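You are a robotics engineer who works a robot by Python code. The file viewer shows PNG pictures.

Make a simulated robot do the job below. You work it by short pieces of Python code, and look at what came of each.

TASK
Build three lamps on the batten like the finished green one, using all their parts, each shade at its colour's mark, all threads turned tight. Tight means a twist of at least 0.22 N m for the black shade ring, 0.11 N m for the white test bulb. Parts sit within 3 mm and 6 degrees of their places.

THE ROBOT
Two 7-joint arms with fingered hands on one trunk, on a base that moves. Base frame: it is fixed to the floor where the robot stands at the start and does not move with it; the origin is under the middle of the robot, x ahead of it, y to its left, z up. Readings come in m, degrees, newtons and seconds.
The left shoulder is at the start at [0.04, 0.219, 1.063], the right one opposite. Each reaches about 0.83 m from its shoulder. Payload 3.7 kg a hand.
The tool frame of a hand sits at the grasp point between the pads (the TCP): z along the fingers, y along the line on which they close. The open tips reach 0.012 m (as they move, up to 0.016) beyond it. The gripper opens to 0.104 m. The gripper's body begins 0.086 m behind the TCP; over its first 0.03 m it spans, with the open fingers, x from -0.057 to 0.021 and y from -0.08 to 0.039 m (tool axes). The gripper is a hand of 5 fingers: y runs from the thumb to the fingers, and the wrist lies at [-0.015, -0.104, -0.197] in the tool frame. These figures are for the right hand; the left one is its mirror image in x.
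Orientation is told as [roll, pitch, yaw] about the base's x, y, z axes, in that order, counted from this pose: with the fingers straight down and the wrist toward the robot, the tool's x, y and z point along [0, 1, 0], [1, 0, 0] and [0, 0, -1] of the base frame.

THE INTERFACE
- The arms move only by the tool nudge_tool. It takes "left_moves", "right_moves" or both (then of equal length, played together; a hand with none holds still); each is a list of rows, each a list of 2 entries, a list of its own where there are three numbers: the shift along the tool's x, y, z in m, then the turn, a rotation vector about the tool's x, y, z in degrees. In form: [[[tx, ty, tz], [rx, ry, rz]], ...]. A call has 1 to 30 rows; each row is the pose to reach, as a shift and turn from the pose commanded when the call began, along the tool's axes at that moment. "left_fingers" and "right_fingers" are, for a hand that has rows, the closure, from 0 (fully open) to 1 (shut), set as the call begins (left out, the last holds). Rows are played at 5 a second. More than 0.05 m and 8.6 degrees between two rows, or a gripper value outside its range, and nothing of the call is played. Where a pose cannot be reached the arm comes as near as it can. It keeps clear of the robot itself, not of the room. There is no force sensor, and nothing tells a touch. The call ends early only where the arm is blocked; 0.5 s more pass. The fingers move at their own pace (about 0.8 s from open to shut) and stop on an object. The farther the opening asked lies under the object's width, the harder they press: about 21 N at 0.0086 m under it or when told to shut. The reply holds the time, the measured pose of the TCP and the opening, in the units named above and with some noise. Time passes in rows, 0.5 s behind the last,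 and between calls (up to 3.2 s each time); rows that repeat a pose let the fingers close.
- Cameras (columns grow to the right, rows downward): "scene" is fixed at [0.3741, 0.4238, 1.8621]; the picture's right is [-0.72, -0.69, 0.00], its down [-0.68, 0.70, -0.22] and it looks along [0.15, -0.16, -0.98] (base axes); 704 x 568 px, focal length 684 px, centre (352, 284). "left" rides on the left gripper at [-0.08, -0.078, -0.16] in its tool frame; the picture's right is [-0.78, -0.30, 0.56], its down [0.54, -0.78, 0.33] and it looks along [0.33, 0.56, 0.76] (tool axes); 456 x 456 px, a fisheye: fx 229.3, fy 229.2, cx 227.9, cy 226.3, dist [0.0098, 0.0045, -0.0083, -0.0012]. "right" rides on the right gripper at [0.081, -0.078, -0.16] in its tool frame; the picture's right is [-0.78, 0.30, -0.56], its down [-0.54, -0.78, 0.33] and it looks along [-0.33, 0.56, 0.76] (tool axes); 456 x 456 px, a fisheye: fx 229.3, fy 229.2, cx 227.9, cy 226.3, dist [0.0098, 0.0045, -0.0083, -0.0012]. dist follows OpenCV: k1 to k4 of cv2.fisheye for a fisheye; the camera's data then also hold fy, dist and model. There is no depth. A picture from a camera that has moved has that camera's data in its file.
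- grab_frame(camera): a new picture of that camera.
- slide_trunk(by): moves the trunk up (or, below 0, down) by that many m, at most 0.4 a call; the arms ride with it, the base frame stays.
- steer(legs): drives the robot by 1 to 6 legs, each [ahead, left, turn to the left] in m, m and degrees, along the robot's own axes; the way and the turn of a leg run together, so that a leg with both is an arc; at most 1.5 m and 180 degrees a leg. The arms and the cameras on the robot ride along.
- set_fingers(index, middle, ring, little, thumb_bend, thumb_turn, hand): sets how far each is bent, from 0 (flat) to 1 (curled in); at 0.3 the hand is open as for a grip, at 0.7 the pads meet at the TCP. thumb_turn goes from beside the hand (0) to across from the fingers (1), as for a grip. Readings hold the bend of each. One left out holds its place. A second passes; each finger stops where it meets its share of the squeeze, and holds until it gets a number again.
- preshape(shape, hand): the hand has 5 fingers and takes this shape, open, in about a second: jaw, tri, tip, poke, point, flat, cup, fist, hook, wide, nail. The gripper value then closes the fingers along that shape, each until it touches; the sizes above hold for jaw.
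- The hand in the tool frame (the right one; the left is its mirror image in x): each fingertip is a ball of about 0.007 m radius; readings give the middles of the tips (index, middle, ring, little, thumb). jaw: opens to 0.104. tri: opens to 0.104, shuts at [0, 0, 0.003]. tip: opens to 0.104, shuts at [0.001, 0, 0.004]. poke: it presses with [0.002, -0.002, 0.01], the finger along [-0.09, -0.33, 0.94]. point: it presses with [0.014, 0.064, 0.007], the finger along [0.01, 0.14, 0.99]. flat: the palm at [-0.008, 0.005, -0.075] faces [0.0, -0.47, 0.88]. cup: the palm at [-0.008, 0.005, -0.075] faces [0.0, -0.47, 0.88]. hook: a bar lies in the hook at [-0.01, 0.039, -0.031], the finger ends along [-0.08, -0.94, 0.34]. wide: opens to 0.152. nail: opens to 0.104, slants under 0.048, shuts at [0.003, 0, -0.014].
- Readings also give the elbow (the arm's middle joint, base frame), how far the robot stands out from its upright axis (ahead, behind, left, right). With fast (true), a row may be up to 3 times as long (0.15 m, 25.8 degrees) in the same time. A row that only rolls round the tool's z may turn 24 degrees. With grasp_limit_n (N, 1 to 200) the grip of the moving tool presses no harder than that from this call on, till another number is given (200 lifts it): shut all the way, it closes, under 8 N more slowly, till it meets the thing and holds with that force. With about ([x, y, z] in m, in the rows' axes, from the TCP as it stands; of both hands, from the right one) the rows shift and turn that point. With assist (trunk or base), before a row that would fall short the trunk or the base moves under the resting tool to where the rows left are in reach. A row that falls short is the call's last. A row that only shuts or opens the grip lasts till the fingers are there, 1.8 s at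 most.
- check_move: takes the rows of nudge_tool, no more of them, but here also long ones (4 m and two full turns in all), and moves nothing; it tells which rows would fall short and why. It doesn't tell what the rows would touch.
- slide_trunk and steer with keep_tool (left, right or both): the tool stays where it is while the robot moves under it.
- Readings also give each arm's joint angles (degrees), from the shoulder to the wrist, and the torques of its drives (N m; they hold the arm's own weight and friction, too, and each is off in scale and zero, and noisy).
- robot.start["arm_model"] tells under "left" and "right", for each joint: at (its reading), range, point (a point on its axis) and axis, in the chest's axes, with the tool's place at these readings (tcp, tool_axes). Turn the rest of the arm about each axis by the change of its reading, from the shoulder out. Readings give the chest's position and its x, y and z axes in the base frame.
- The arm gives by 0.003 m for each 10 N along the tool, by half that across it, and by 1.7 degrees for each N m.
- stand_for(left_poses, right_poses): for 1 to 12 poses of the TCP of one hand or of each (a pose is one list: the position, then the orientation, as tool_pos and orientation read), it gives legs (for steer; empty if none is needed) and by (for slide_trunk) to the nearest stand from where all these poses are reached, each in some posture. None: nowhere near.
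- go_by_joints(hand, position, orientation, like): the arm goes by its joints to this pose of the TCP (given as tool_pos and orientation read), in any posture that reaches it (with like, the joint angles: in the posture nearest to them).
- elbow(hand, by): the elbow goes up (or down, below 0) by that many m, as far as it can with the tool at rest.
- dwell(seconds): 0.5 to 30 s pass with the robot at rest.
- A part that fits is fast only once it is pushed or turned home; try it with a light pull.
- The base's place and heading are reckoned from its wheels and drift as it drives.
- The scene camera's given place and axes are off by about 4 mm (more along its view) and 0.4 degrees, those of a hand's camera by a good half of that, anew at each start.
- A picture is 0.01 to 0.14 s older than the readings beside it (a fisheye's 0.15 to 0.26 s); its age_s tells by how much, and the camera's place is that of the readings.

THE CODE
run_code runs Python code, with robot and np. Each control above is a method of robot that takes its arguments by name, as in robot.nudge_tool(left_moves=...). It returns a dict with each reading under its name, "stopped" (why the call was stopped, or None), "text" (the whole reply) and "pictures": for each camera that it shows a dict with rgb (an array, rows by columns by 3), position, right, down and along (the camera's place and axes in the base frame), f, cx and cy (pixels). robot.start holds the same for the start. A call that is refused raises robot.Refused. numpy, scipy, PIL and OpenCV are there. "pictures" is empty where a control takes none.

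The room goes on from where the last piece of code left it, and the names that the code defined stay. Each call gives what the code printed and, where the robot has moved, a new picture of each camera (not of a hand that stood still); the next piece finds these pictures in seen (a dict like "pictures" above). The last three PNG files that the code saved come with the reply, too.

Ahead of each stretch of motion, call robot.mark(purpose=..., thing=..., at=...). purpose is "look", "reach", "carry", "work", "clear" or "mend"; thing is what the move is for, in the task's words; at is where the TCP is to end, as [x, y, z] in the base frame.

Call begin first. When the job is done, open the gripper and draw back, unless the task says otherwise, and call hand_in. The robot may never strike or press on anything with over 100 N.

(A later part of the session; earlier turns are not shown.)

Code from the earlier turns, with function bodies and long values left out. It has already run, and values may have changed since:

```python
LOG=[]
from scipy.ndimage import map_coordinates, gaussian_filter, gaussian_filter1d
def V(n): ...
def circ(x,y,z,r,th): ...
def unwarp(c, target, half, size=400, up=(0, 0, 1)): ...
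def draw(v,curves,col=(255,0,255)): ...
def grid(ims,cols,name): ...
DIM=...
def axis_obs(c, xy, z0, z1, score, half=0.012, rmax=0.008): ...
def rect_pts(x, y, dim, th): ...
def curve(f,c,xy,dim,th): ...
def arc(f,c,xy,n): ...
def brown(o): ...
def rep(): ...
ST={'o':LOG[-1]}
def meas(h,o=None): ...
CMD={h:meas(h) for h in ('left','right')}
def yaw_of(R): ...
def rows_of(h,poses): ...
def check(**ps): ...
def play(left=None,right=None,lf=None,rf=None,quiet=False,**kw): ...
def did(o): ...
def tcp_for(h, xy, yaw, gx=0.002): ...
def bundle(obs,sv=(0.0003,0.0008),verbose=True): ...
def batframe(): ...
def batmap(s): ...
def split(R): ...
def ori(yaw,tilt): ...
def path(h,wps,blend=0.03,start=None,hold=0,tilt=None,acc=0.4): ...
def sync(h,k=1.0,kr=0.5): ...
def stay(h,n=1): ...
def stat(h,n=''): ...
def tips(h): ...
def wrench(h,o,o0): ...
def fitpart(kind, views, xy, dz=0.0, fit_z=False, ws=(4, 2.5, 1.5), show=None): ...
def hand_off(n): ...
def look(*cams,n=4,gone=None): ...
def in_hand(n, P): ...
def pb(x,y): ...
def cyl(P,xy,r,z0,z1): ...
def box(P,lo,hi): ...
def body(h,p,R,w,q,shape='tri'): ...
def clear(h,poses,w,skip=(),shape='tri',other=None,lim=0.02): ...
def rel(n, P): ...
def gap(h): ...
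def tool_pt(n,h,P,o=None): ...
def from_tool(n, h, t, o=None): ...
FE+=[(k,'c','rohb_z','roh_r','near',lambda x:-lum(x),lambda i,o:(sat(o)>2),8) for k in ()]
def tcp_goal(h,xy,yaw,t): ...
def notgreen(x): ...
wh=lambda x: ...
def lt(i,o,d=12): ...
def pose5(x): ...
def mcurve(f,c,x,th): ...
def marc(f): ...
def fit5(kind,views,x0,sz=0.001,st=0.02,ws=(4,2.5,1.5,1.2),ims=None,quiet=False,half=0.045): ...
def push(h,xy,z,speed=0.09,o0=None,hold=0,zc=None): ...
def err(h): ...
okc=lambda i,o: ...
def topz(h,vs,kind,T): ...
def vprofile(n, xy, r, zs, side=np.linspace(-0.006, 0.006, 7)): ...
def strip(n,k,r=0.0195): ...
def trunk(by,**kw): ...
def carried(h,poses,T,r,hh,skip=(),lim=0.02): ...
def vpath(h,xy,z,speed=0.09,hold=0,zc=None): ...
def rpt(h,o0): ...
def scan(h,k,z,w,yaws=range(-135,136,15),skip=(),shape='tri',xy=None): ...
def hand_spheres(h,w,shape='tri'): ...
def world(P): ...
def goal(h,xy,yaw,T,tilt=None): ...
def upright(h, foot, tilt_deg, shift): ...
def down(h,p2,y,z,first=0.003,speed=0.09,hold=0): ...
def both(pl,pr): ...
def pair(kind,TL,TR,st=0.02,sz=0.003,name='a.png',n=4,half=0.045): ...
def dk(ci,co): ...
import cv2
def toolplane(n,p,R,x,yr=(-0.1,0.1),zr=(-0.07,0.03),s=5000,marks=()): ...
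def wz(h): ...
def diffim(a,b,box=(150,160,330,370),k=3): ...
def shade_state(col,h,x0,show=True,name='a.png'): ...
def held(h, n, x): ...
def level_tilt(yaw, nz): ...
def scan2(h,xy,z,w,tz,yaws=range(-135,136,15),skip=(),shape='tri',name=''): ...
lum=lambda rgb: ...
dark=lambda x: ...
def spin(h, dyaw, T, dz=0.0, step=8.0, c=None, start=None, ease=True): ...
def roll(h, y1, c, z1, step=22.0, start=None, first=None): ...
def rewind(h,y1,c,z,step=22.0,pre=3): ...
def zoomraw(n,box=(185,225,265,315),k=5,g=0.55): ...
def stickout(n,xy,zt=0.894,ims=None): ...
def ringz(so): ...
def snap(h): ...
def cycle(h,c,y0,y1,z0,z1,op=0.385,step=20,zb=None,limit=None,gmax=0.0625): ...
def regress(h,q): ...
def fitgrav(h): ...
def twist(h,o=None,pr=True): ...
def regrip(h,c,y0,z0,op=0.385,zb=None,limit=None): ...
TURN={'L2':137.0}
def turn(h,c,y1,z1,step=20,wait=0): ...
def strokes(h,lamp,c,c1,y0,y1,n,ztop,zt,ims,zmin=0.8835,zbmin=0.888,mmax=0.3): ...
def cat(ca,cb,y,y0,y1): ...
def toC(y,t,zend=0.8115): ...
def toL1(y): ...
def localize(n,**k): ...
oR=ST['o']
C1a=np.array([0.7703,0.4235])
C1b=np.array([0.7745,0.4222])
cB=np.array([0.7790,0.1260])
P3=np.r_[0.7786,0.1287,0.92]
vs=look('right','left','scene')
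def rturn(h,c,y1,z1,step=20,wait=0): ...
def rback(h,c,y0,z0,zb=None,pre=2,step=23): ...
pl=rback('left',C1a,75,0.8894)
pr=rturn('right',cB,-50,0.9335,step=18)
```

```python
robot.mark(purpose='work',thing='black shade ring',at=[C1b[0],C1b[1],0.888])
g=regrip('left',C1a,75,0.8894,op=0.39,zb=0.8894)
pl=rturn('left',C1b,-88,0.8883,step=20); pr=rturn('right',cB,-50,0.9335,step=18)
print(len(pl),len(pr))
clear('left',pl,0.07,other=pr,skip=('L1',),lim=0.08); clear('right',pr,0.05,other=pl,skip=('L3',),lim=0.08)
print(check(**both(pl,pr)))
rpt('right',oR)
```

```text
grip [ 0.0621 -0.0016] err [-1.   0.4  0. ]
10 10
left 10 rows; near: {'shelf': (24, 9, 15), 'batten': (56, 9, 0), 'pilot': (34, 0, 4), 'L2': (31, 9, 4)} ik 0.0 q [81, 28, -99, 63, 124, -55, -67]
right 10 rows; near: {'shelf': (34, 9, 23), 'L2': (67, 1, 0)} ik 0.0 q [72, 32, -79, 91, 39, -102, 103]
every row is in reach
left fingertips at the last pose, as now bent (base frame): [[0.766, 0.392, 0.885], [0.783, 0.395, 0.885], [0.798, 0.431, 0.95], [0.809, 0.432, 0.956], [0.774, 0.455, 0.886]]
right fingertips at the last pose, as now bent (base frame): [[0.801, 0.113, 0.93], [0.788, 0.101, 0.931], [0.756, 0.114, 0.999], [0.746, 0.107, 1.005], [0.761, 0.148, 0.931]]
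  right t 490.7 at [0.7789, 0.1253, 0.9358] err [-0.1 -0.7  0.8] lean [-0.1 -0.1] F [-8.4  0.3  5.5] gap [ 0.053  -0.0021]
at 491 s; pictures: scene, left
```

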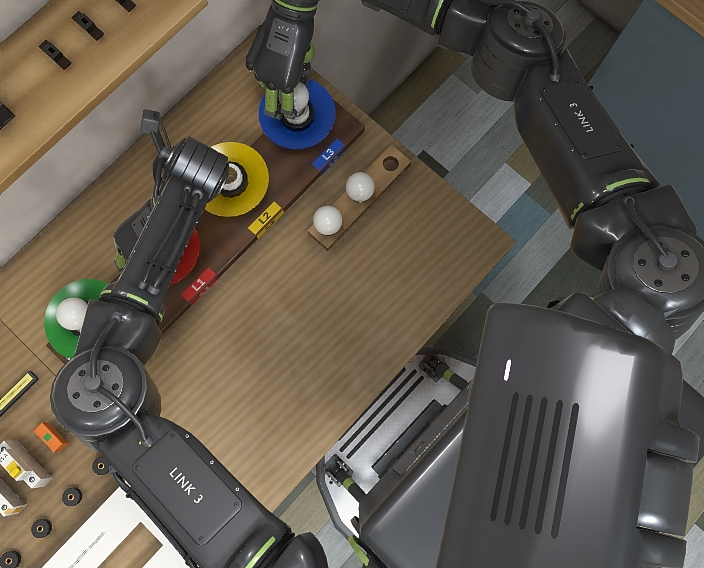

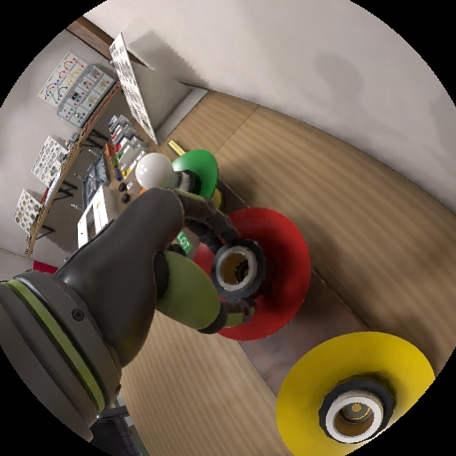

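```python
def rep2():
    o=ST['o']
    for h in ('left','right'):
        print(h,'t',o['time'],'z',o[h+'_tool_pos'][2],'gap',np.round(gap(h),4),'err',(err(h)*1000).round(1),'yaw %.1f'%split(meas(h)[1])[0],'Mz %.2f'%twist(h,pr=False),'d7',o[h+'_joint torques'][6],o['stopped'] or '')
robot.mark(purpose='work',thing='black shade ring and white test bulb',at=[C1b[0],C1b[1],0.888])
play(left=pl,right=pr,quiet=True); TURN['L1']+=163; TURN['b3']=160
rep2()
vs=look('right','left','scene'); ims=[]
stickout(vs[1],meas('left')[0][:2],ims=ims)
grid([draw(unwarp(V(n),P3,0.07,400),[]) for n in vs]+ims,4,'/tmp/a.png')
```

```text
left t 493.5 z 0.8897 gap [ 0.0612 -0.0005] err [ 1.4 -1.1  1.4] yaw -88.1 Mz 0.07 d7 0.16 
right t 493.5 z 0.9352 gap [ 0.052  -0.0006] err [0.8 1.  1.7] yaw -50.3 Mz 0.17 d7 0.08 
r140 pts 26 med 0.45 dv [ 3.1 -0.3  1.5  3.8  3.1 -7.5]
   hand off [-0.9 -3.3  0.7]
l140 pts 90 med 0.19 dv [  1.7  -3.3  -0.7 -24.2 -12.8 -39.7]
   hand off [-3.2 -1.8  0.6]
l140 sleeve stands out 4.24 mm pts 25 axis [772.4 424.3]
at 493 s; pictures: scene, right, left, a.png
```

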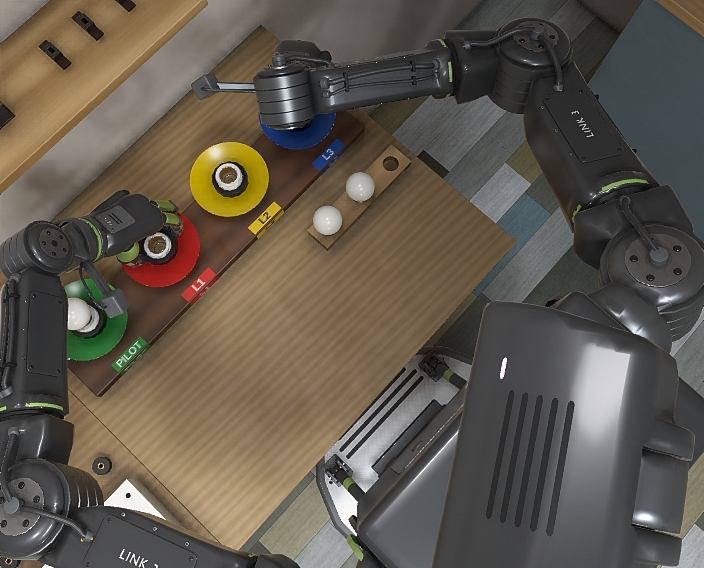

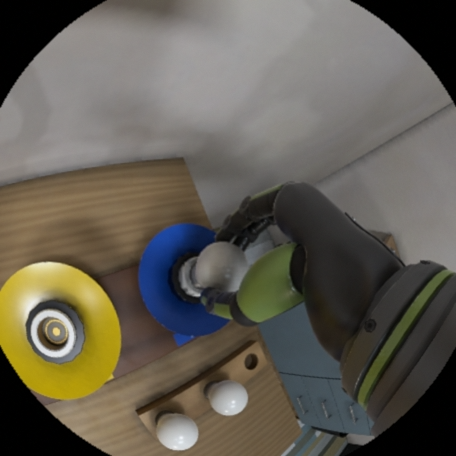

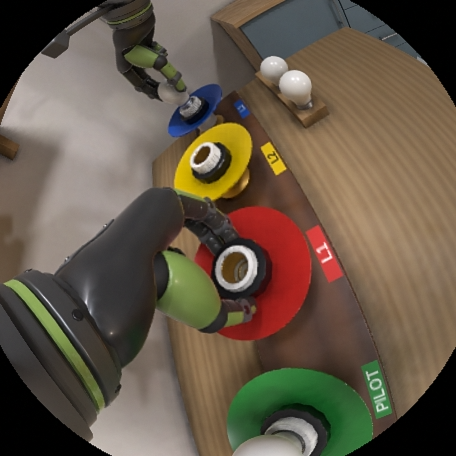

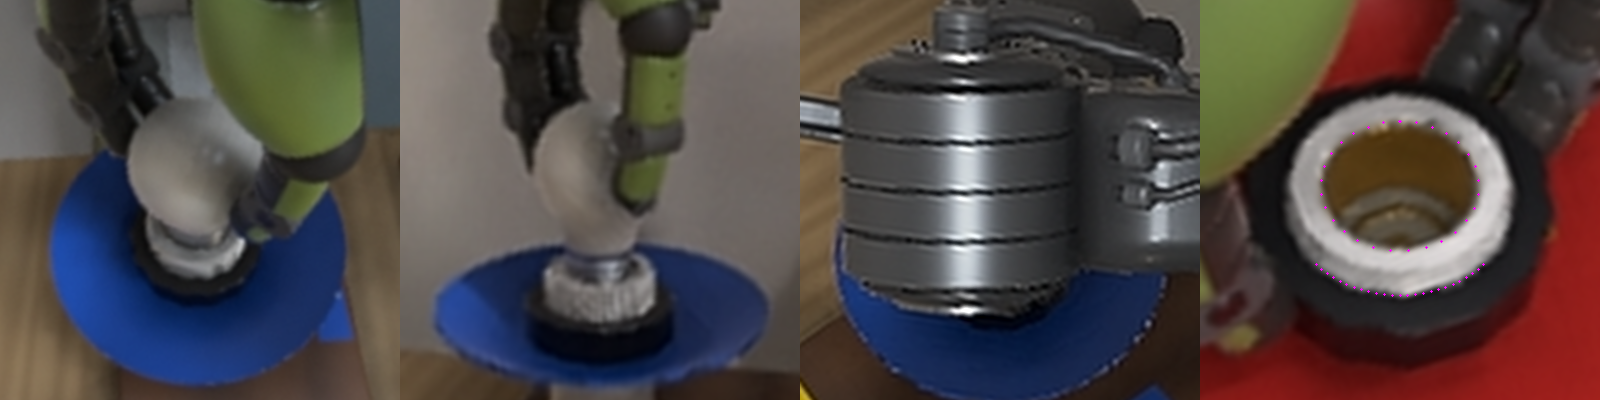

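```python
def side(n,xy,half=0.04,size=480,zc=0.92):
    c=V(n); v=unwarp(c,np.r_[xy,zc],half,size); th=np.linspace(0,6.283,40)
    im=draw(v,[circ(xy[0],xy[1],0.894,0.0195,th)])
    im=draw(dict(v,rgb=im),[circ(xy[0],xy[1],0.881,0.0255,th)],(0,255,0))
    return im
vs2=look('left')
grid([side(n,np.array([0.7786,0.1287])) for n in ['l138','l139',vs2[0]]],3,'/tmp/a.png')
print([f for f in FE if f[0]=='bulbC'], {k:v for k,v in DIM.items() if 'b' in k})
```

```text
l141 pts 91 med 0.2 dv [  1.7  -3.3  -0.7 -24.3 -13.  -39.7]
   hand off [-3.3 -1.8  0.7]
[('bulbC', 's', 'bu_z', 'bu_r', 'far', <function blu at 0x7f67f9151b20>, <function <lambda> at 0x7f67f9143b00>, 24)] {'bu_z': np.float64(0.8600570910839028), 'bu_r': np.float64(0.022216048145759934), 'rib_z': np.float64(0.8026938185257543), 'gb_z': np.float64(0.9280084352789347), 'bat_z': np.float64(0.8215121315556742), 'bat_a': np.float64(0.023300650570467367), 'lab_h': np.float64(0.03031869066104263), 'lab_w': np.float64(0.008), 'bat_b': np.float64(0.0)}
at 493 s; pictures: a.png
```

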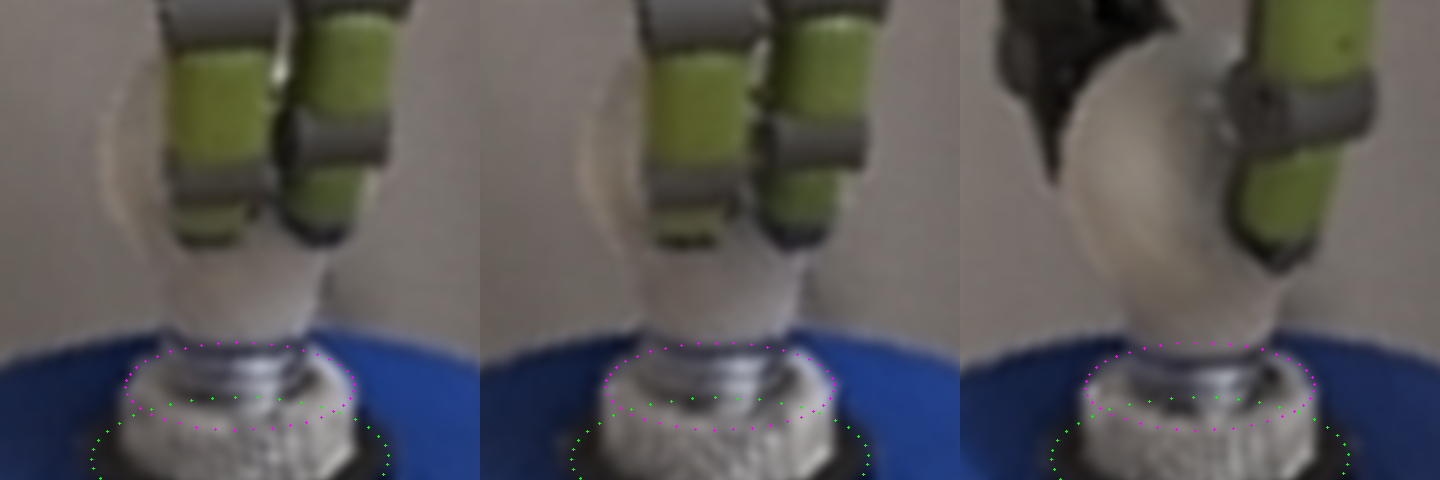

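```python
def zring(t): return max(0.8835,0.8905-t/360*0.0025)
def zbulb(t): return max(0.9295,0.9370-t/360*0.0036)
def back2(yl=75,yr=112,cr=None):
    cr=cB if cr is None else cr
    z0=zring(TURN['L1'])
    pl=rback('left',C1a,yl,z0,zb=max(z0,0.888)); pr=rback('right',cr,yr,zbulb(TURN['b3']))
    play(left=pl,right=pr,lf=0.39,rf=0.45,quiet=True)
    play(left=stay('left'),right=stay('right'),lf=1.0,rf=1.0,quiet=True)
    print('grip L',np.round(gap('left'),4),(err('left')*1000).round(1),' R',np.round(gap('right'),4),(err('right')*1000).round(1),ST['o']['stopped'] or '')
def turn2(yl=-88,yr=-50,sl=20,sr=20,cr=None):
    cr=cB if cr is None else cr
    dl=split(CMD['left'][1])[0]-yl; dr=split(CMD['right'][1])[0]-yr
    w=2 if (gap('left')[0]>0.0625 or gap('right')[0]>0.0545) else 0
    pl=rturn('left',cat(C1a,C1b,yl,75,-88),yl,zring(TURN['L1']+dl),step=sl,wait=w); pr=rturn('right',cr,yr,zbulb(TURN['b3']+dr),step=sr,wait=w)
    play(left=pl,right=pr,quiet=True); TURN['L1']+=dl; TURN['b3']+=dr; rep2(); print(TURN)
robot.mark(purpose='work',thing='black shade ring and white test bulb',at=[C1b[0],C1b[1],0.887])
ims=[];sides=[]
for i in range(2):
    back2(); turn2()
    n=look('left')[0]; stickout(n,meas('left')[0][:2],ims=ims); sides.append(side(n,np.array([0.7786,0.1287]),size=400))
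    if ST['o']['stopped'] or twist('right',pr=False)>0.3: break
grid(sides+ims,4,'/tmp/a.png')
```

```text
grip L [ 0.0614 -0.0025] [-1.4  1.1  1.3]  R [ 0.0522 -0.0019] [-0.7  1.   1.6] 
left t 500.6 z 0.888 gap [ 0.0597 -0.0011] err [ 2.6 -0.3  0.9] yaw -88.1 Mz 0.17 d7 0.1 
right t 500.6 z 0.9334 gap [ 0.0507 -0.0012] err [ 2.1 -0.7 -0.4] yaw -50.3 Mz 0.10 d7 0.0 
{'L2': 1461.0, 'L1': np.float64(486.0), 'b3': np.float64(322.0)}
l142 pts 91 med 0.17 dv [  1.   -2.5  -0.3 -18.4 -11.1 -29.3]
   hand off [-2.2 -1.5  0.4]
l142 sleeve stands out 5.58 mm pts 25 axis [772.4 424.2]
grip L [ 0.0601 -0.0021] [-0.9  0.5  1. ]  R [ 0.0526 -0.0018] [-0.4 -0.3  1.1] 
left t 509.2 z 0.8875 gap [ 0.0602 -0.0013] err [ 0.8 -1.2  1.5] yaw -88.1 Mz 0.07 d7 0.15 
right t 509.2 z 0.9331 gap [ 0.0518 -0.0014] err [-0.5  0.7  0.9] yaw -50.2 Mz -0.01 d7 0.01 
{'L2': 1461.0, 'L1': np.float64(649.0), 'b3': np.float64(484.0)}
l143 pts 15 med 0.18 dv [-0.9 -1.9  0.5  3.6 -2.6 -2.2]
   hand off [-0.1 -2.   0.8]
l143 sleeve stands out 6.65 mm pts 25 axis [772.7 420.3]
at 509 s; pictures: scene, a.png
```

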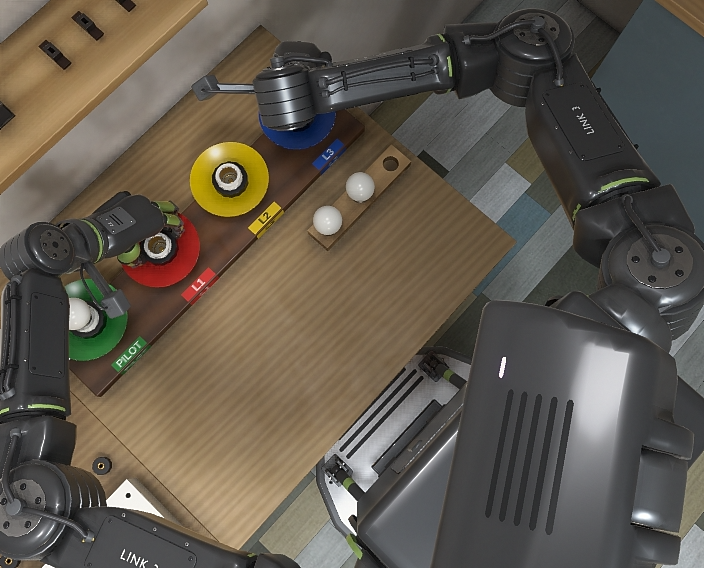

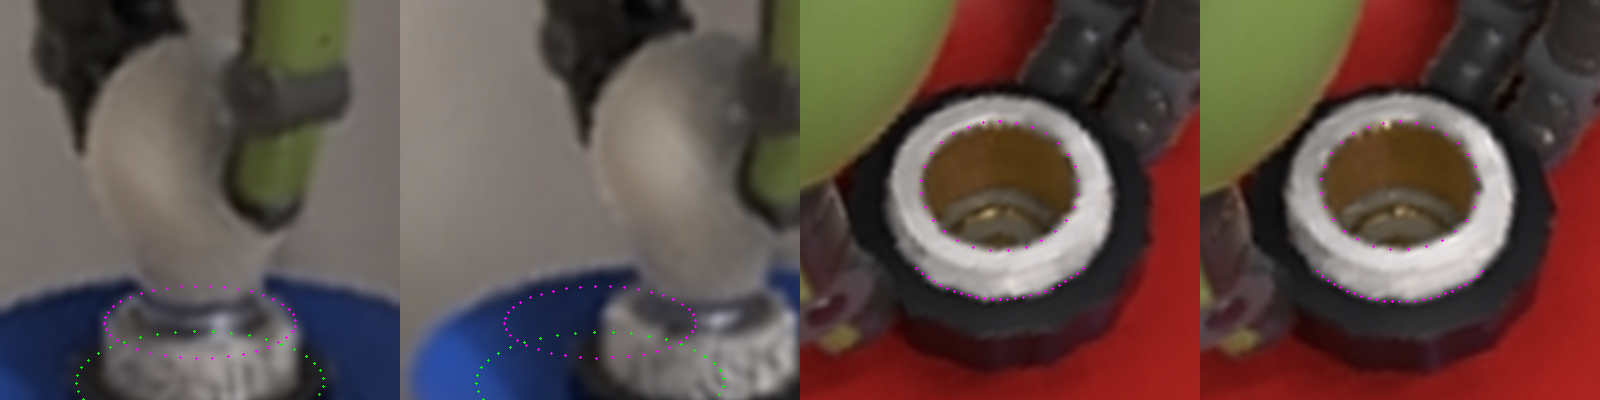

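```python
robot.mark(purpose='work',thing='black shade ring and white test bulb',at=[C1b[0],C1b[1],0.885])
ims=[];sides=[]
back2(); turn2()
vs=look('left','right'); n=vs[0]; stickout(n,meas('left')[0][:2],ims=ims); sides.append(side(n,np.array([0.7786,0.1287]),size=400,half=0.055))
print(np.array(tips('right')).round(4))
x=fitpart('bulbC',[vs[1]],np.array([0.7786,0.1287]),0.07,fit_z=0.003,show=sides)
sides[-1]=cv2.resize(sides[-1],(400,400))
grid(sides+ims,3,'/tmp/a.png')
```

```text
grip L [ 0.0598 -0.0016] [-1.9  2.1  0.7]  R [ 0.0532 -0.0018] [-0.9  1.  -0.3] 
left t 516.9 z 0.8867 gap [ 0.0607 -0.0017] err [ 2.4 -0.1  1.8] yaw -88.1 Mz 0.15 d7 0.06 
right t 516.9 z 0.9299 gap [ 0.0509 -0.0011] err [ 0.5 -0.1 -0.6] yaw -50.2 Mz 0.11 d7 -0.07 
{'L2': 1461.0, 'L1': np.float64(812.0), 'b3': np.float64(646.0)}
l144 pts 15 med 0.26 dv [ 0.9 -2.4  0.5  4.   1.1 -3. ]
   hand off [-1.7 -1.9 -0.1]
r144 not localised
   hand off [0. 0. 0.]
l144 sleeve stands out 7.67 mm pts 25 axis [772.7 419.7]
[[ 0.0098  0.0241  0.0046]
 [-0.0089  0.0246  0.0047]
 [ 0.0014 -0.0266  0.0035]]
Traceback (most recent call last):
  File "code204", line 6, in <module>
    x=fitpart('bulbC',[vs[1]],np.array([0.7786,0.1287]),0.07,fit_z=0.003,show=sides)
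  File "code26", line 22, in fitpart
    r=res(x); J=np.stack([(res(x+1e-5*np.eye(3)[i])-r)/1e-5 for i in range(3)],1); wt=1/(1+(r/(0.3*w))**2)/0.6**2
  File "code26", line 20, in res
    def res(x): return np.concatenate([((proj(c,cv(f,c,x,th))-e)*nn).sum(1) for n,c,f,th,e,nn in ob])
                       ~~~~~~~~~~~~~~^^^^^^^^^^^^^^^^^^^^^^^^^^^^^^^^^^^^^^^^^^^^^^^^^^^^^^^^^^^^^^^^
ValueError: need at least one array to concatenate
at 517 s; pictures: scene
```

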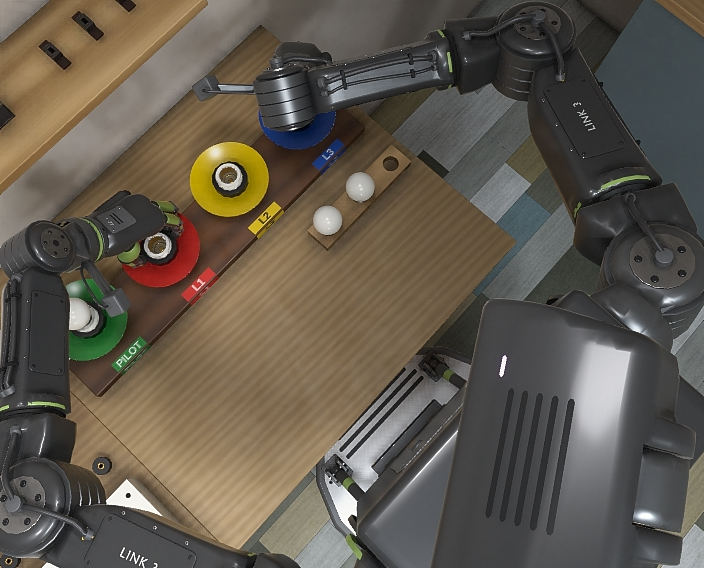

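```python
stat('left');stat('right')
print(ST['o']['right_elbow'] if 'right_elbow' in ST['o'] else [k for k in ST['o']])
def sidez(n,uvc,half=22,size=440):
    c=V(n); im=c['rgb']; M=np.array([[size/2/half,0,size/2-uvc[0]*size/2/half],[0,size/2/half,size/2-uvc[1]*size/2/half]])
    return cv2.warpAffine(im,M,(size,size),flags=cv2.INTER_LANCZOS4)
grid([sidez(n,(185,100)) for n in ['l141','l142','l143','l144']],4,'/tmp/a.png')
```

```text
t 516.9 rows  left [0.7769, 0.4221, 0.8867] yaw -88.1 lean [-0.2  0.4] err [ 2.4 -0.1  1.8] open 0.0433 q [76, 28, -90, 64, 115, -58, -64] tq [13.35, 2.6, 4.64, 1.31, 1.04, -1.06, 0.06] chest z 1.2132
t 516.9 rows  right [0.7795, 0.1259, 0.9299] yaw -50.2 lean [-0.4  0.2] err [ 0.5 -0.1 -0.6] open 0.0352 q [73, 33, -82, 93, 40, -101, 106] tq [14.48, -0.41, 5.07, 1.62, 0.07, -0.56, -0.07] chest z 1.2132
[0.524, -0.0412, 1.1372]
at 517 s; pictures: a.png
```

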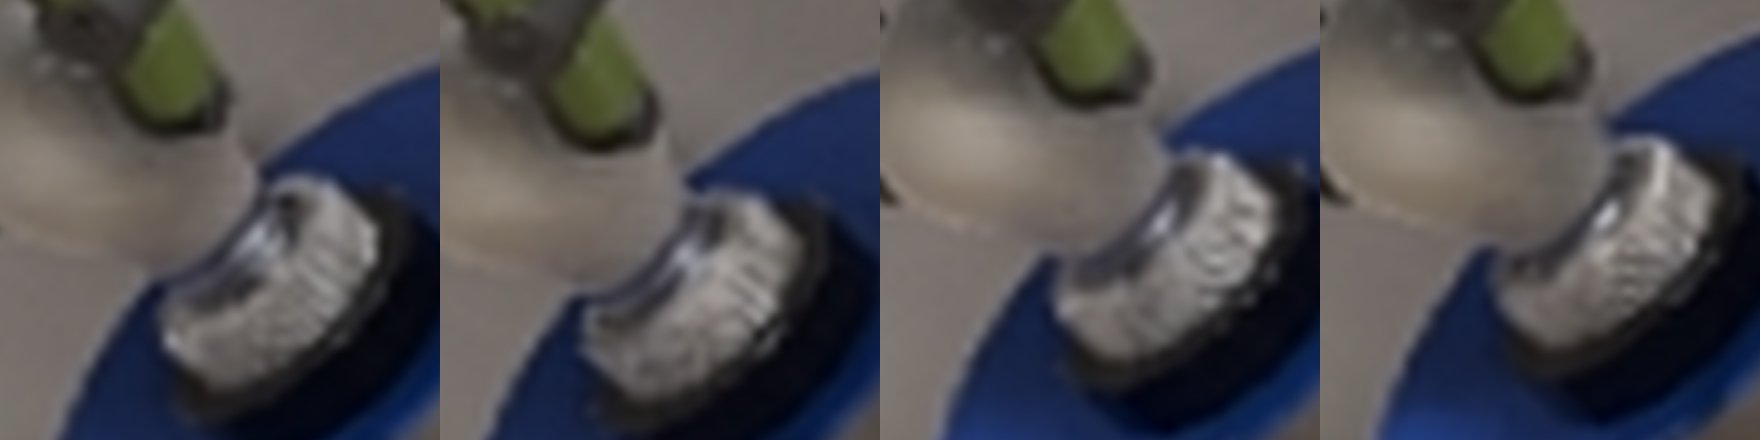

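```python
def mz(h,n=8,pr=True):
    os_=[robot.grab_frame(camera='scene') for i in range(n)]
    os_=[o for o in os_ if h+'_joint torques' in o] or [ST['o']]
    m=np.array([twist(h,o,pr=False) for o in os_]); t7=np.mean([o[h+'_joint torques'][6] for o in os_])
    yaw=np.mean([o[h+'_orientation'][2] for o in os_]); tp=np.mean([o[h+'_fingertips'] for o in os_],0)[[0,1,4]]
    if pr: print(h,'t',os_[0]['time'],'n',len(os_),'Mz %.2f +-%.2f'%(m.mean(),m.std()),'t7 %.2f'%t7,'yaw lag %.2f'%(yaw-split(CMD[h][1])[0]),'err',(err(h)*1000).round(1),'tips x',(tp[:,0]*1000).round(1),'gap',np.round(gap(h),4))
    return m.mean()
mz('right')
robot.mark(purpose='work',thing='black shade ring and white test bulb',at=[C1b[0],C1b[1],0.884])
back2(); mz('right'); turn2(yr=52,sr=8); mz('right')
ims=[]; n=snap('left'); stickout(n,meas('left')[0][:2],ims=ims)
grid([sidez(n,(185,100),size=400)]+ims,2,'/tmp/a.png')
```

```text
right t 516.9 n 1 Mz 0.11 +-0.00 t7 -0.07 yaw lag -0.20 err [ 0.5 -0.1 -0.6] tips x [ 9.8 -8.9  1.4] gap [ 0.0509 -0.0011]
grip L [ 0.0608 -0.0014] [-2.  -0.3  0.2]  R [ 0.053 -0.001] [-0.9 -0.9  1.3] 
right t 521.4 n 1 Mz -0.05 +-0.00 t7 -0.06 yaw lag 0.00 err [-0.9 -0.9  1.3] tips x [ 7.6 -8.4  0.4] gap [ 0.053 -0.001]
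left t 524.8 z 0.8861 gap [ 0.0594 -0.0009] err [1.4 0.1 2.4] yaw -88.1 Mz 0.12 d7 0.2 
right t 524.8 z 0.9297 gap [ 0.0526 -0.0017] err [-0.4  0.8 -0.2] yaw 52.0 Mz -0.16 d7 -0.14 
{'L2': 1461.0, 'L1': np.float64(975.0), 'b3': np.float64(706.0)}
right t 524.8 n 1 Mz -0.16 +-0.00 t7 -0.14 yaw lag 0.00 err [-0.4  0.8 -0.2] tips x [ 9.  -7.8  0.3] gap [ 0.0526 -0.0017]
l145 sleeve stands out 8.42 mm pts 25 axis [773.6 423.5]
at 525 s; pictures: scene, right, a.png
```

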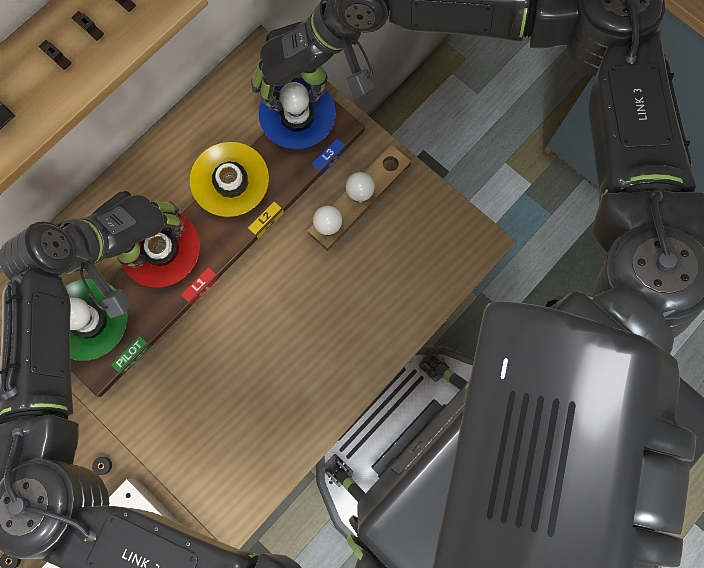

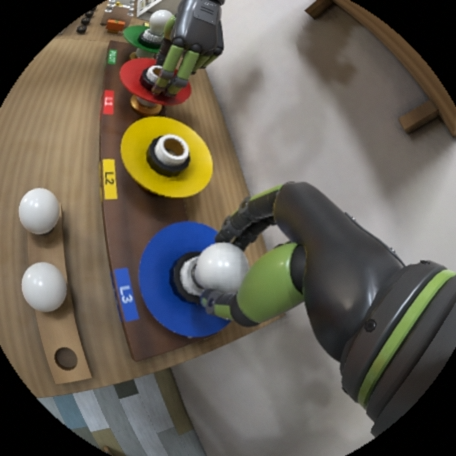

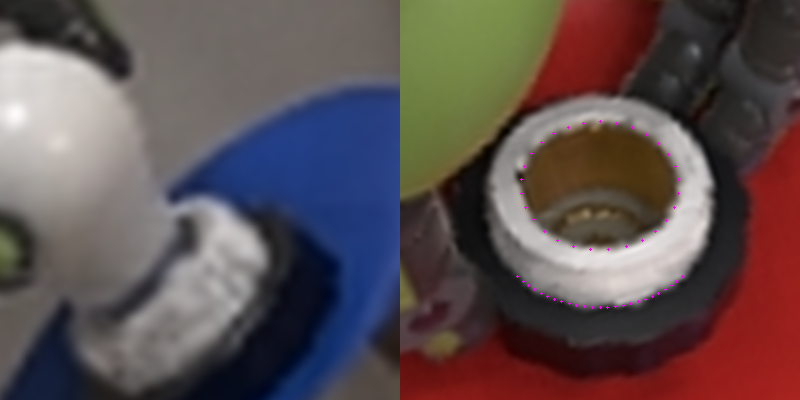

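```python
vs=look('right','scene','left')
print([f for f in FE if 'gb_z' in f])
sh=[]
grid([draw(unwarp(V(n),np.r_[0.7786,0.1287,0.928],0.04,450),[curve(('b','s','gb_z','bu_r'),V(n),{'b':np.array([0.7786,0.1287])},DIM,np.linspace(0,6.28,40))]) for n in vs],3,'/tmp/a.png')
```

```text
r146 pts 116 med 0.12 dv [ 0.3 -2.5  0.5 -0.3  1.5 -0.6]
   hand off [0.7 2.4 0.6]
l146 pts 112 med 0.18 dv [ 1.9 -0.1 -1.5  1.6 -1.4 -1.1]
   hand off [-2.1  1.2  0.1]
[('pilot', 's', 'gb_z', 'bu_r', 'far', <function lum at 0x7f67f8de19e0>, <function <lambda> at 0x7f67f91516c0>, 24)]
at 525 s; pictures: a.png
```

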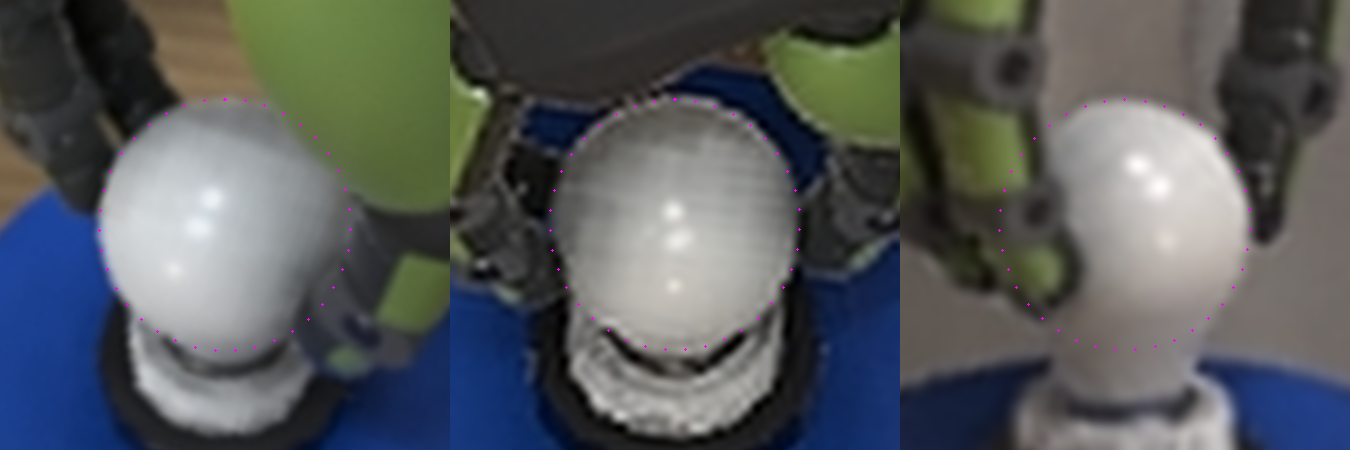

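```python
def step(h,c,dy,z,key,rate=7):
    y=split(CMD[h][1])[0]-dy; n=int(np.ceil(dy/rate)); y0=y+dy; p0=CMD[h][0]
    play(**{h:[(p0+(np.r_[c,z]-p0)*(k+1)/n,ori(y0-dy*(k+1)/n,np.zeros(3))) for k in range(n)]},quiet=True); TURN[key]+=dy
    o=ST['o']; m=twist(h,pr=False); tp=np.array(tips(h))
    print(key,TURN[key],'t',o['time'],'Mz %.2f'%m,'t7',o[h+'_joint torques'][6],'yaw lag %.2f'%(split(meas(h)[1])[0]-y),'err',(err(h)*1000).round(1),'tips x',(tp[:,0]*1000).round(1),'gap',np.round(gap(h),4),o['stopped'] or '')
    return m
robot.mark(purpose='work',thing='white test bulb',at=[cB[0],cB[1],0.9298])
m=step('right',cB,21,0.9298,'b3')
if m<0.2: m=step('right',cB,14,0.9298,'b3')
```

```text
b3 727.0 t 525.8 Mz 0.08 t7 -0.09 yaw lag -0.00 err [-0.2  1.  -0.6] tips x [ 9.  -8.7 -0.1] gap [ 0.053  -0.0017] 
b3 741.0 t 526.9 Mz 0.12 t7 -0.04 yaw lag -0.10 err [ 0.1  1.1 -0.4] tips x [ 9.  -8.5 -0.1] gap [ 0.0526 -0.0019]
at 527 s; pictures: scene, right
```

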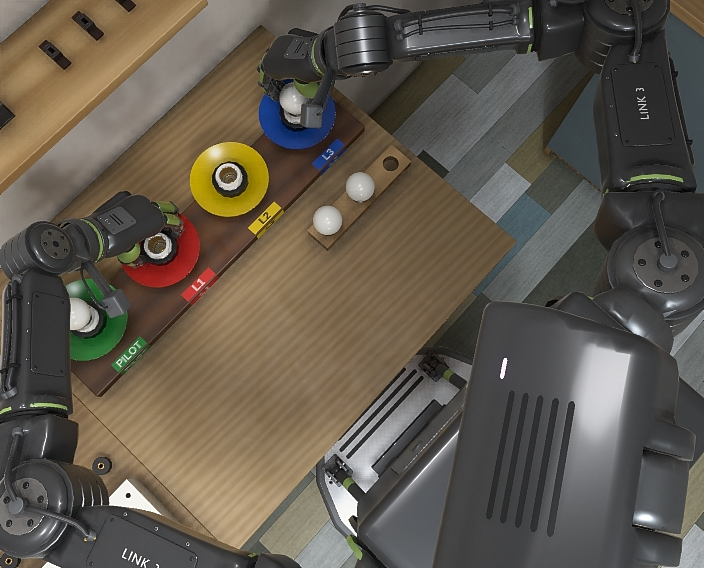

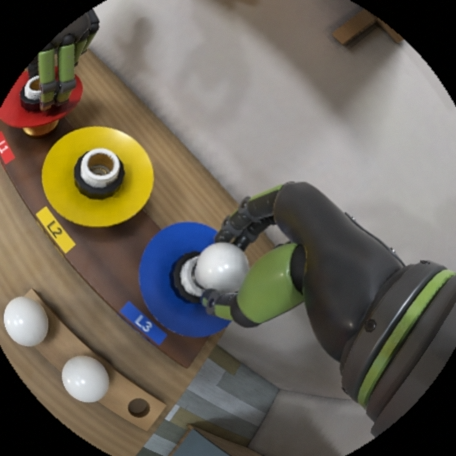

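```python
for i in range(3):
    m=step('right',cB,22,0.9298,'b3',rate=7.5)
    if m>0.2 or abs(ST['o']['right_joint torques'][6])>0.25: break
```

```text
b3 763.0 t 528.0 Mz 0.15 t7 -0.05 yaw lag -0.30 err [ 0.1  1.  -0.4] tips x [ 9.  -9.1 -0.1] gap [ 0.0532 -0.0016] 
b3 785.0 t 529.1 Mz 0.13 t7 -0.08 yaw lag -0.40 err [ 0.6 -0.2 -0.1] tips x [10.4 -9.2 -0.1] gap [ 0.0522 -0.0021] 
b3 807.0 t 530.1 Mz 0.15 t7 -0.08 yaw lag -0.40 err [ 0.2 -0.5 -0.3] tips x [ 9.8 -9.2 -0.1] gap [ 0.0531 -0.0017]
at 530 s; pictures: scene, right
```

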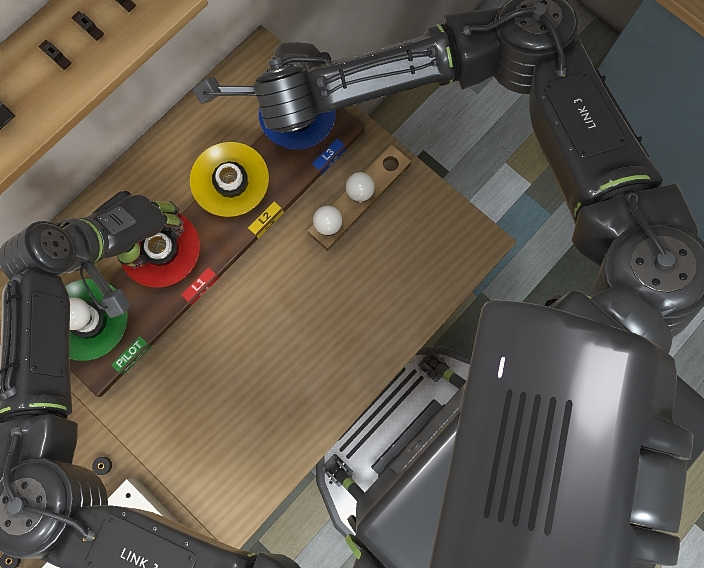

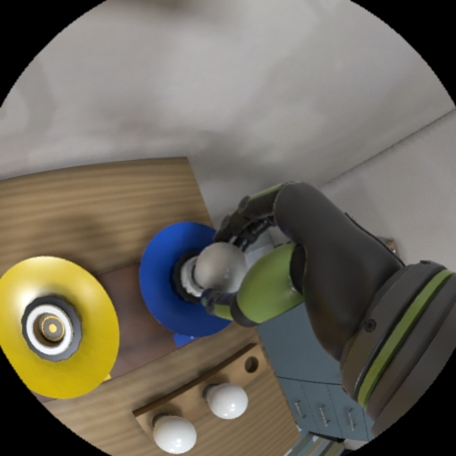

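```python
for o in LOG:
    h='right'; p=o[h+'_tool_pos']
    if o['time']>330 and p[0]>0.76 and p[2]<0.95 and o[h+'_opening']<0.05:
        tp=np.array(o[h+'_fingertips'])[[0,1,4]]
        print(o['time'],p,'yaw %.1f'%o[h+'_orientation'][2],'Mz %.2f'%twist(h,o,pr=False),'tq',o[h+'_joint torques'][4:],'tips x',(tp[:,0]*1000).round(1),'gap %.1f'%(((tp[0,1]+tp[1,1])/2-tp[2,1])*1000))
print(ST['o']['text'])
```

```text
333.3 [0.7793, 0.1261, 0.886] yaw 114.7 Mz 0.04 tq [0.58, -0.06, 0.04] tips x [ 9.3 -8.1  1.2] gap 60.6
336.0 [0.7783, 0.1258, 0.8859] yaw -68.4 Mz 0.01 tq [0.13, -0.71, -0.13] tips x [ 9.3 -9.2  1.9] gap 60.2
343.1 [0.7798, 0.1264, 0.8828] yaw -68.2 Mz 0.04 tq [-0.23, -0.91, -0.08] tips x [ 9.3 -8.3  1.5] gap 59.7
350.0 [0.7791, 0.1259, 0.8827] yaw -68.3 Mz 0.01 tq [-0.32, -0.9, -0.07] tips x [ 8.8 -9.4  1.1] gap 60.1
354.1 [0.7789, 0.1266, 0.8818] yaw 115.1 Mz 0.12 tq [0.39, -0.13, 0.05] tips x [ 9.5 -8.5 -0.1] gap 63.4
357.2 [0.7791, 0.1259, 0.8827] yaw -68.4 Mz 0.06 tq [-0.71, -0.89, -0.02] tips x [ 9.5 -9.1  1. ] gap 60.6
363.2 [0.7746, 0.136, 0.8825] yaw 26.4 Mz 0.54 tq [-2.67, -0.97, -0.25] tips x [ 8.8 -8.4  5.7] gap 54.9
363.9 [0.7742, 0.1379, 0.8828] yaw 25.5 Mz 0.38 tq [-1.44, -0.18, -0.08] tips x [ 9.6 -8.9  3.5] gap 53.2
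484.0 [0.7786, 0.1271, 0.9486] yaw 109.8 Mz 0.03 tq [0.63, 0.15, -0.06] tips x [ 8.9 -9.1 -0.2] gap 52.9
485.3 [0.7784, 0.1261, 0.939] yaw 109.8 Mz 0.12 tq [0.99, 0.34, 0.05] tips x [ 8.9 -8.6  1.2] gap 53.2
486.1 [0.7785, 0.1261, 0.9374] yaw 109.8 Mz 0.08 tq [0.55, 0.44, -0.06] tips x [ 8.9 -9.3  1.2] gap 52.5
489.0 [0.7793, 0.1255, 0.9359] yaw 109.8 Mz 0.02 tq [0.56, 0.14, -0.04] tips x [  9.8 -10.1   1.2] gap 51.9
490.7 [0.7789, 0.1253, 0.9358] yaw 109.7 Mz -0.05 tq [0.41, 0.27, -0.13] tips x [ 8.9 -9.2 -0.5] gap 53.0
493.5 [0.7798, 0.127, 0.9352] yaw -50.3 Mz 0.17 tq [-0.26, -0.17, 0.08] tips x [ 8.5 -9.3  1.4] gap 52.0
497.8 [0.7783, 0.127, 0.937] yaw 111.5 Mz -0.00 tq [0.62, 0.03, -0.02] tips x [ 9.5 -9.6 -0.2] gap 52.2
500.6 [0.7811, 0.1253, 0.9334] yaw -50.3 Mz 0.10 tq [-0.3, -0.57, 0.0] tips x [ 9.5 -9.6  1.5] gap 50.7
506.5 [0.7786, 0.1257, 0.9349] yaw 111.7 Mz -0.01 tq [0.74, -0.21, -0.01] tips x [ 8.5 -9.  -0.7] gap 52.6
509.2 [0.7785, 0.1267, 0.9331] yaw -50.2 Mz -0.01 tq [-0.1, -0.12, 0.01] tips x [ 8.5 -9.   1.3] gap 51.8
514.1 [0.7781, 0.127, 0.9319] yaw 111.8 Mz -0.00 tq [0.57, -0.15, -0.03] tips x [ 9.4 -8.7 -0.8] gap 53.2
516.9 [0.7795, 0.1259, 0.9299] yaw -50.2 Mz 0.11 tq [0.07, -0.56, -0.07] tips x [ 9.8 -8.9  1.4] gap 50.9
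521.4 [0.7781, 0.1251, 0.9318] yaw 112.0 Mz -0.05 tq [0.8, -0.06, -0.06] tips x [ 7.6 -8.4  0.4] gap 53.0
524.8 [0.7786, 0.1268, 0.9297] yaw 52.0 Mz -0.16 tq [-0.28, 0.68, -0.14] tips x [ 9.  -7.8  0.3] gap 52.6
525.8 [0.7788, 0.127, 0.9292] yaw 31.0 Mz 0.08 tq [-0.68, 0.4, -0.09] tips x [ 9.  -8.7 -0.1] gap 52.9
526.9 [0.7791, 0.1271, 0.9294] yaw 16.9 Mz 0.12 tq [-0.94, 0.24, -0.04] tips x [ 9.  -8.5 -0.1] gap 52.6
528.0 [0.7791, 0.127, 0.9294] yaw -5.3 Mz 0.15 tq [-0.89, -0.38, -0.05] tips x [ 9.  -9.1 -0.1] gap 53.2
529.1 [0.7796, 0.1258, 0.9297] yaw -27.4 Mz 0.13 tq [-0.8, -0.9, -0.08] tips x [10.4 -9.2 -0.1] gap 52.1
530.1 [0.7792, 0.1255, 0.9295] yaw -49.4 Mz 0.15 tq [-0.41, -1.18, -0.08] tips x [ 9.8 -9.2 -0.1] gap 53.1
time: 530.1
left_tool_pos: [0.7761, 0.422, 0.8861]
left_orientation: [0.3, -0.3, -88.2]
left_opening: 0.0435
left_shape: tri
left_bend: [0.52, 0.54, 1.0, 1.0, 0.55, 1.0]
left_fingertips: [[-0.0074, 0.0292, 0.0041], [0.0094, 0.0276, 0.0038], [0.0242, -0.0048, -0.0663], [0.0367, -0.0058, -0.0712], [-0.0004, -0.0306, 0.0031]]
left_joint angles: [75.7, 27.7, -88.6, 64.0, 114.1, -58.5, -64.1]
left_joint torques: [13.5, 3.27, 4.4, 2.08, 1.18, -1.12, 0.28]
left_elbow: [0.5362, 0.6809, 1.1411]
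right_tool_pos: [0.7792, 0.1255, 0.9295]
right_orientation: [0.0, -0.4, -49.4]
right_opening: 0.0359
right_shape: tri
right_bend: [0.57, 0.56, 1.0, 1.0, 0.55, 1.0]
right_fingertips: [[0.0098, 0.0246, 0.0046], [-0.0092, 0.0252, 0.0037], [-0.0248, -0.0037, -0.0652], [-0.0362, -0.0056, -0.0716], [-0.0001, -0.0282, 0.0024]]
right_joint angles: [76.4, 33.9, -86.2, 93.0, 42.7, -98.4, 106.9]
right_joint torques: [15.74, 0.9, 5.71, 0.75, -0.41, -1.18, -0.08]
right_elbow: [0.5271, -0.0458, 1.1484]
right joints allow a turn about the tool's z of: [100.0, -180.0]
trunk travel left (down, up): [-0.449, 0.023]
robot x, y, heading: [0.2171, 0.3356, 0.6]
stands out: [0.62, 0.305, 0.416, 0.446]
chest position: [0.2258, 0.3339, 1.2108]
chest axes: [[1.0, 0.0034, -0.0056], [-0.0034, 1.0, -0.0001], [0.0056, 0.0001, 1.0]]
at 530 s; pictures: none, as the robot has not moved
```

```python
vs=look('left',n=8)
def prof(n,xy=np.array([0.7786,0.1287])):
    c=V(n); v=unwarp(c,np.r_[xy,0.905],0.025,500); im=v['rgb'].astype(float)
    return v,im[:,200:300].mean((1,2))
import matplotlib
```

```text
l147 pts 113 med 0.23 dv [ 2.4  0.3 -1.1  1.4 -3.  -0.6]
   hand off [-2.1  1.5 -0.6]
Traceback (most recent call last):
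  File "code211", line 5, in <module>
    import matplotlib
ModuleNotFoundError: No module named 'matplotlib'
at 530 s; pictures: none, as the robot has not moved
```

```python
def prof(n,xy=np.array([0.7786,0.1287])):
    c=V(n); v=unwarp(c,np.r_[xy,0.905],0.025,500); im=v['rgb'].astype(float)
    return v,im[:,190:310].mean((1,2))
out=[]
for n in ['l138','l141','l146',vs[0]]:
    v,p=prof(n); im=v['rgb'].copy()
    pts=np.stack([p*2,np.arange(500)],1).astype(np.int32); cv2.polylines(im,[pts],False,(255,255,0),1)
    g=np.gradient(gaussian_filter1d(p,3)); a=200+g[200:420].argmin(); 
    print(n,'dark edge',a,'peaks',[(int(i),round(float(g[i]),1)) for i in range(200,490) if abs(g[i])>0.6 and abs(g[i])>=np.abs(g[i-6:i+7]).max()])
    out.append(im)
grid(out,4,'/tmp/a.png')
```

```text
l138 dark edge 283 peaks [(283, -2.5), (308, 3.4), (330, -1.6), (347, 1.1), (365, -1.4), (384, 1.2), (438, -0.8)]
l141 dark edge 302 peaks [(302, -2.1), (327, 2.8), (350, -1.4), (382, -0.7), (406, 1.8), (435, -0.8)]
l146 dark edge 350 peaks [(350, -2.5), (386, 3.4), (427, -0.6), (489, 0.8)]
l147 dark edge 356 peaks [(356, -2.1), (385, 2.4), (433, -0.9)]
at 530 s; pictures: a.png
```

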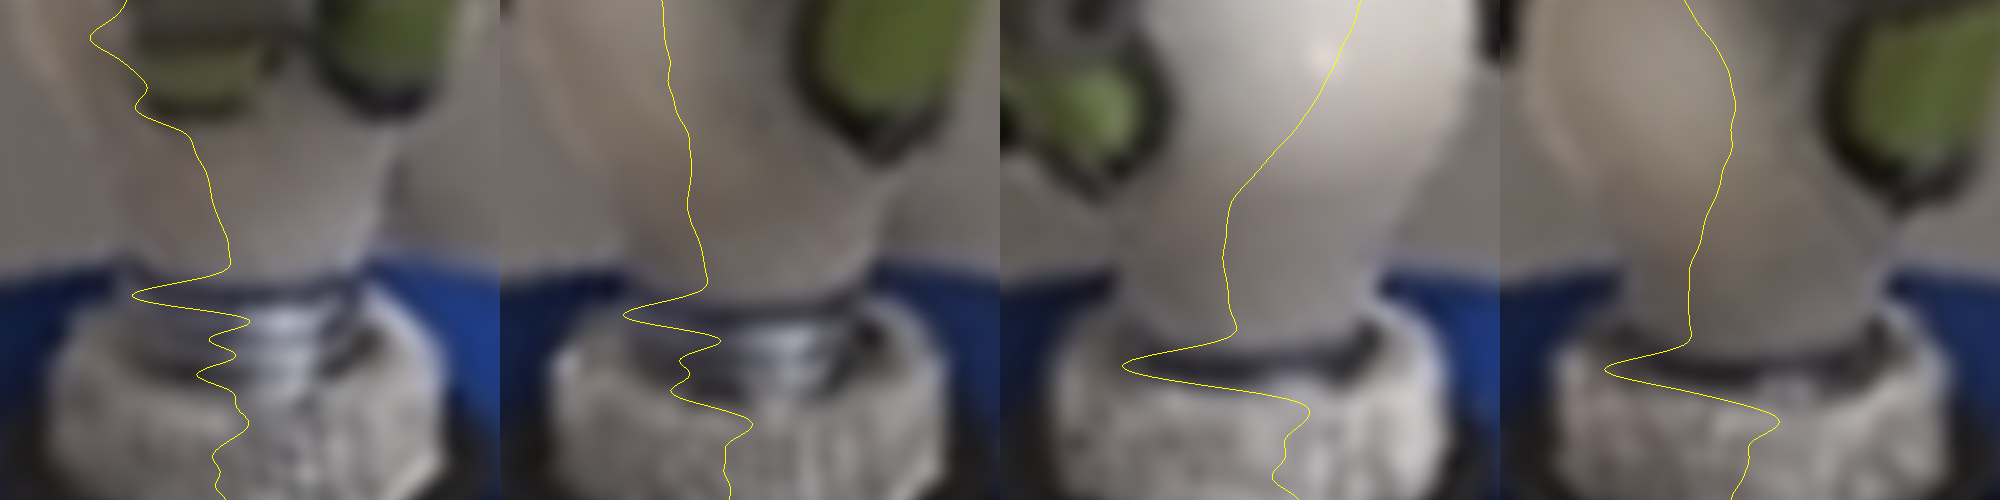

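```python
def zbulb(t): return max(0.9298,0.9370-t/360*0.0036)
robot.mark(purpose='work',thing='black shade ring and white test bulb',at=[C1b[0],C1b[1],0.8835])
back2(); turn2(yr=45,sr=8)
print((np.array(tips('right'))[:,0]*1000).round(1), ST['o']['right_joint torques'])
ims=[]; n=snap('left'); stickout(n,meas('left')[0][:2],ims=ims)
grid([sidez(n,(185,100),size=400)]+ims,2,'/tmp/a.png')
```

```text
grip L [ 0.0624 -0.0017] [-1.   0.   1.3]  R [ 0.053  -0.0007] [0.7 0.1 0.7] 
left t 538.5 z 0.8848 gap [ 0.0615 -0.0013] err [1.5 0.2 1.3] yaw -88.1 Mz 0.11 d7 0.21 
right t 538.5 z 0.9295 gap [ 0.0522 -0.0011] err [-0.5 -0.1 -0.3] yaw 44.9 Mz 0.12 d7 0.03 
{'L2': 1461.0, 'L1': np.float64(1138.0), 'b3': np.float64(874.0)}
[ 8.3 -8.   0.5] [15.66, 2.23, 8.15, 0.58, -0.14, 1.25, 0.03]
l148 sleeve stands out 9.60 mm pts 25 axis [772.7 424.6]
at 538 s; pictures: scene, right, a.png
```

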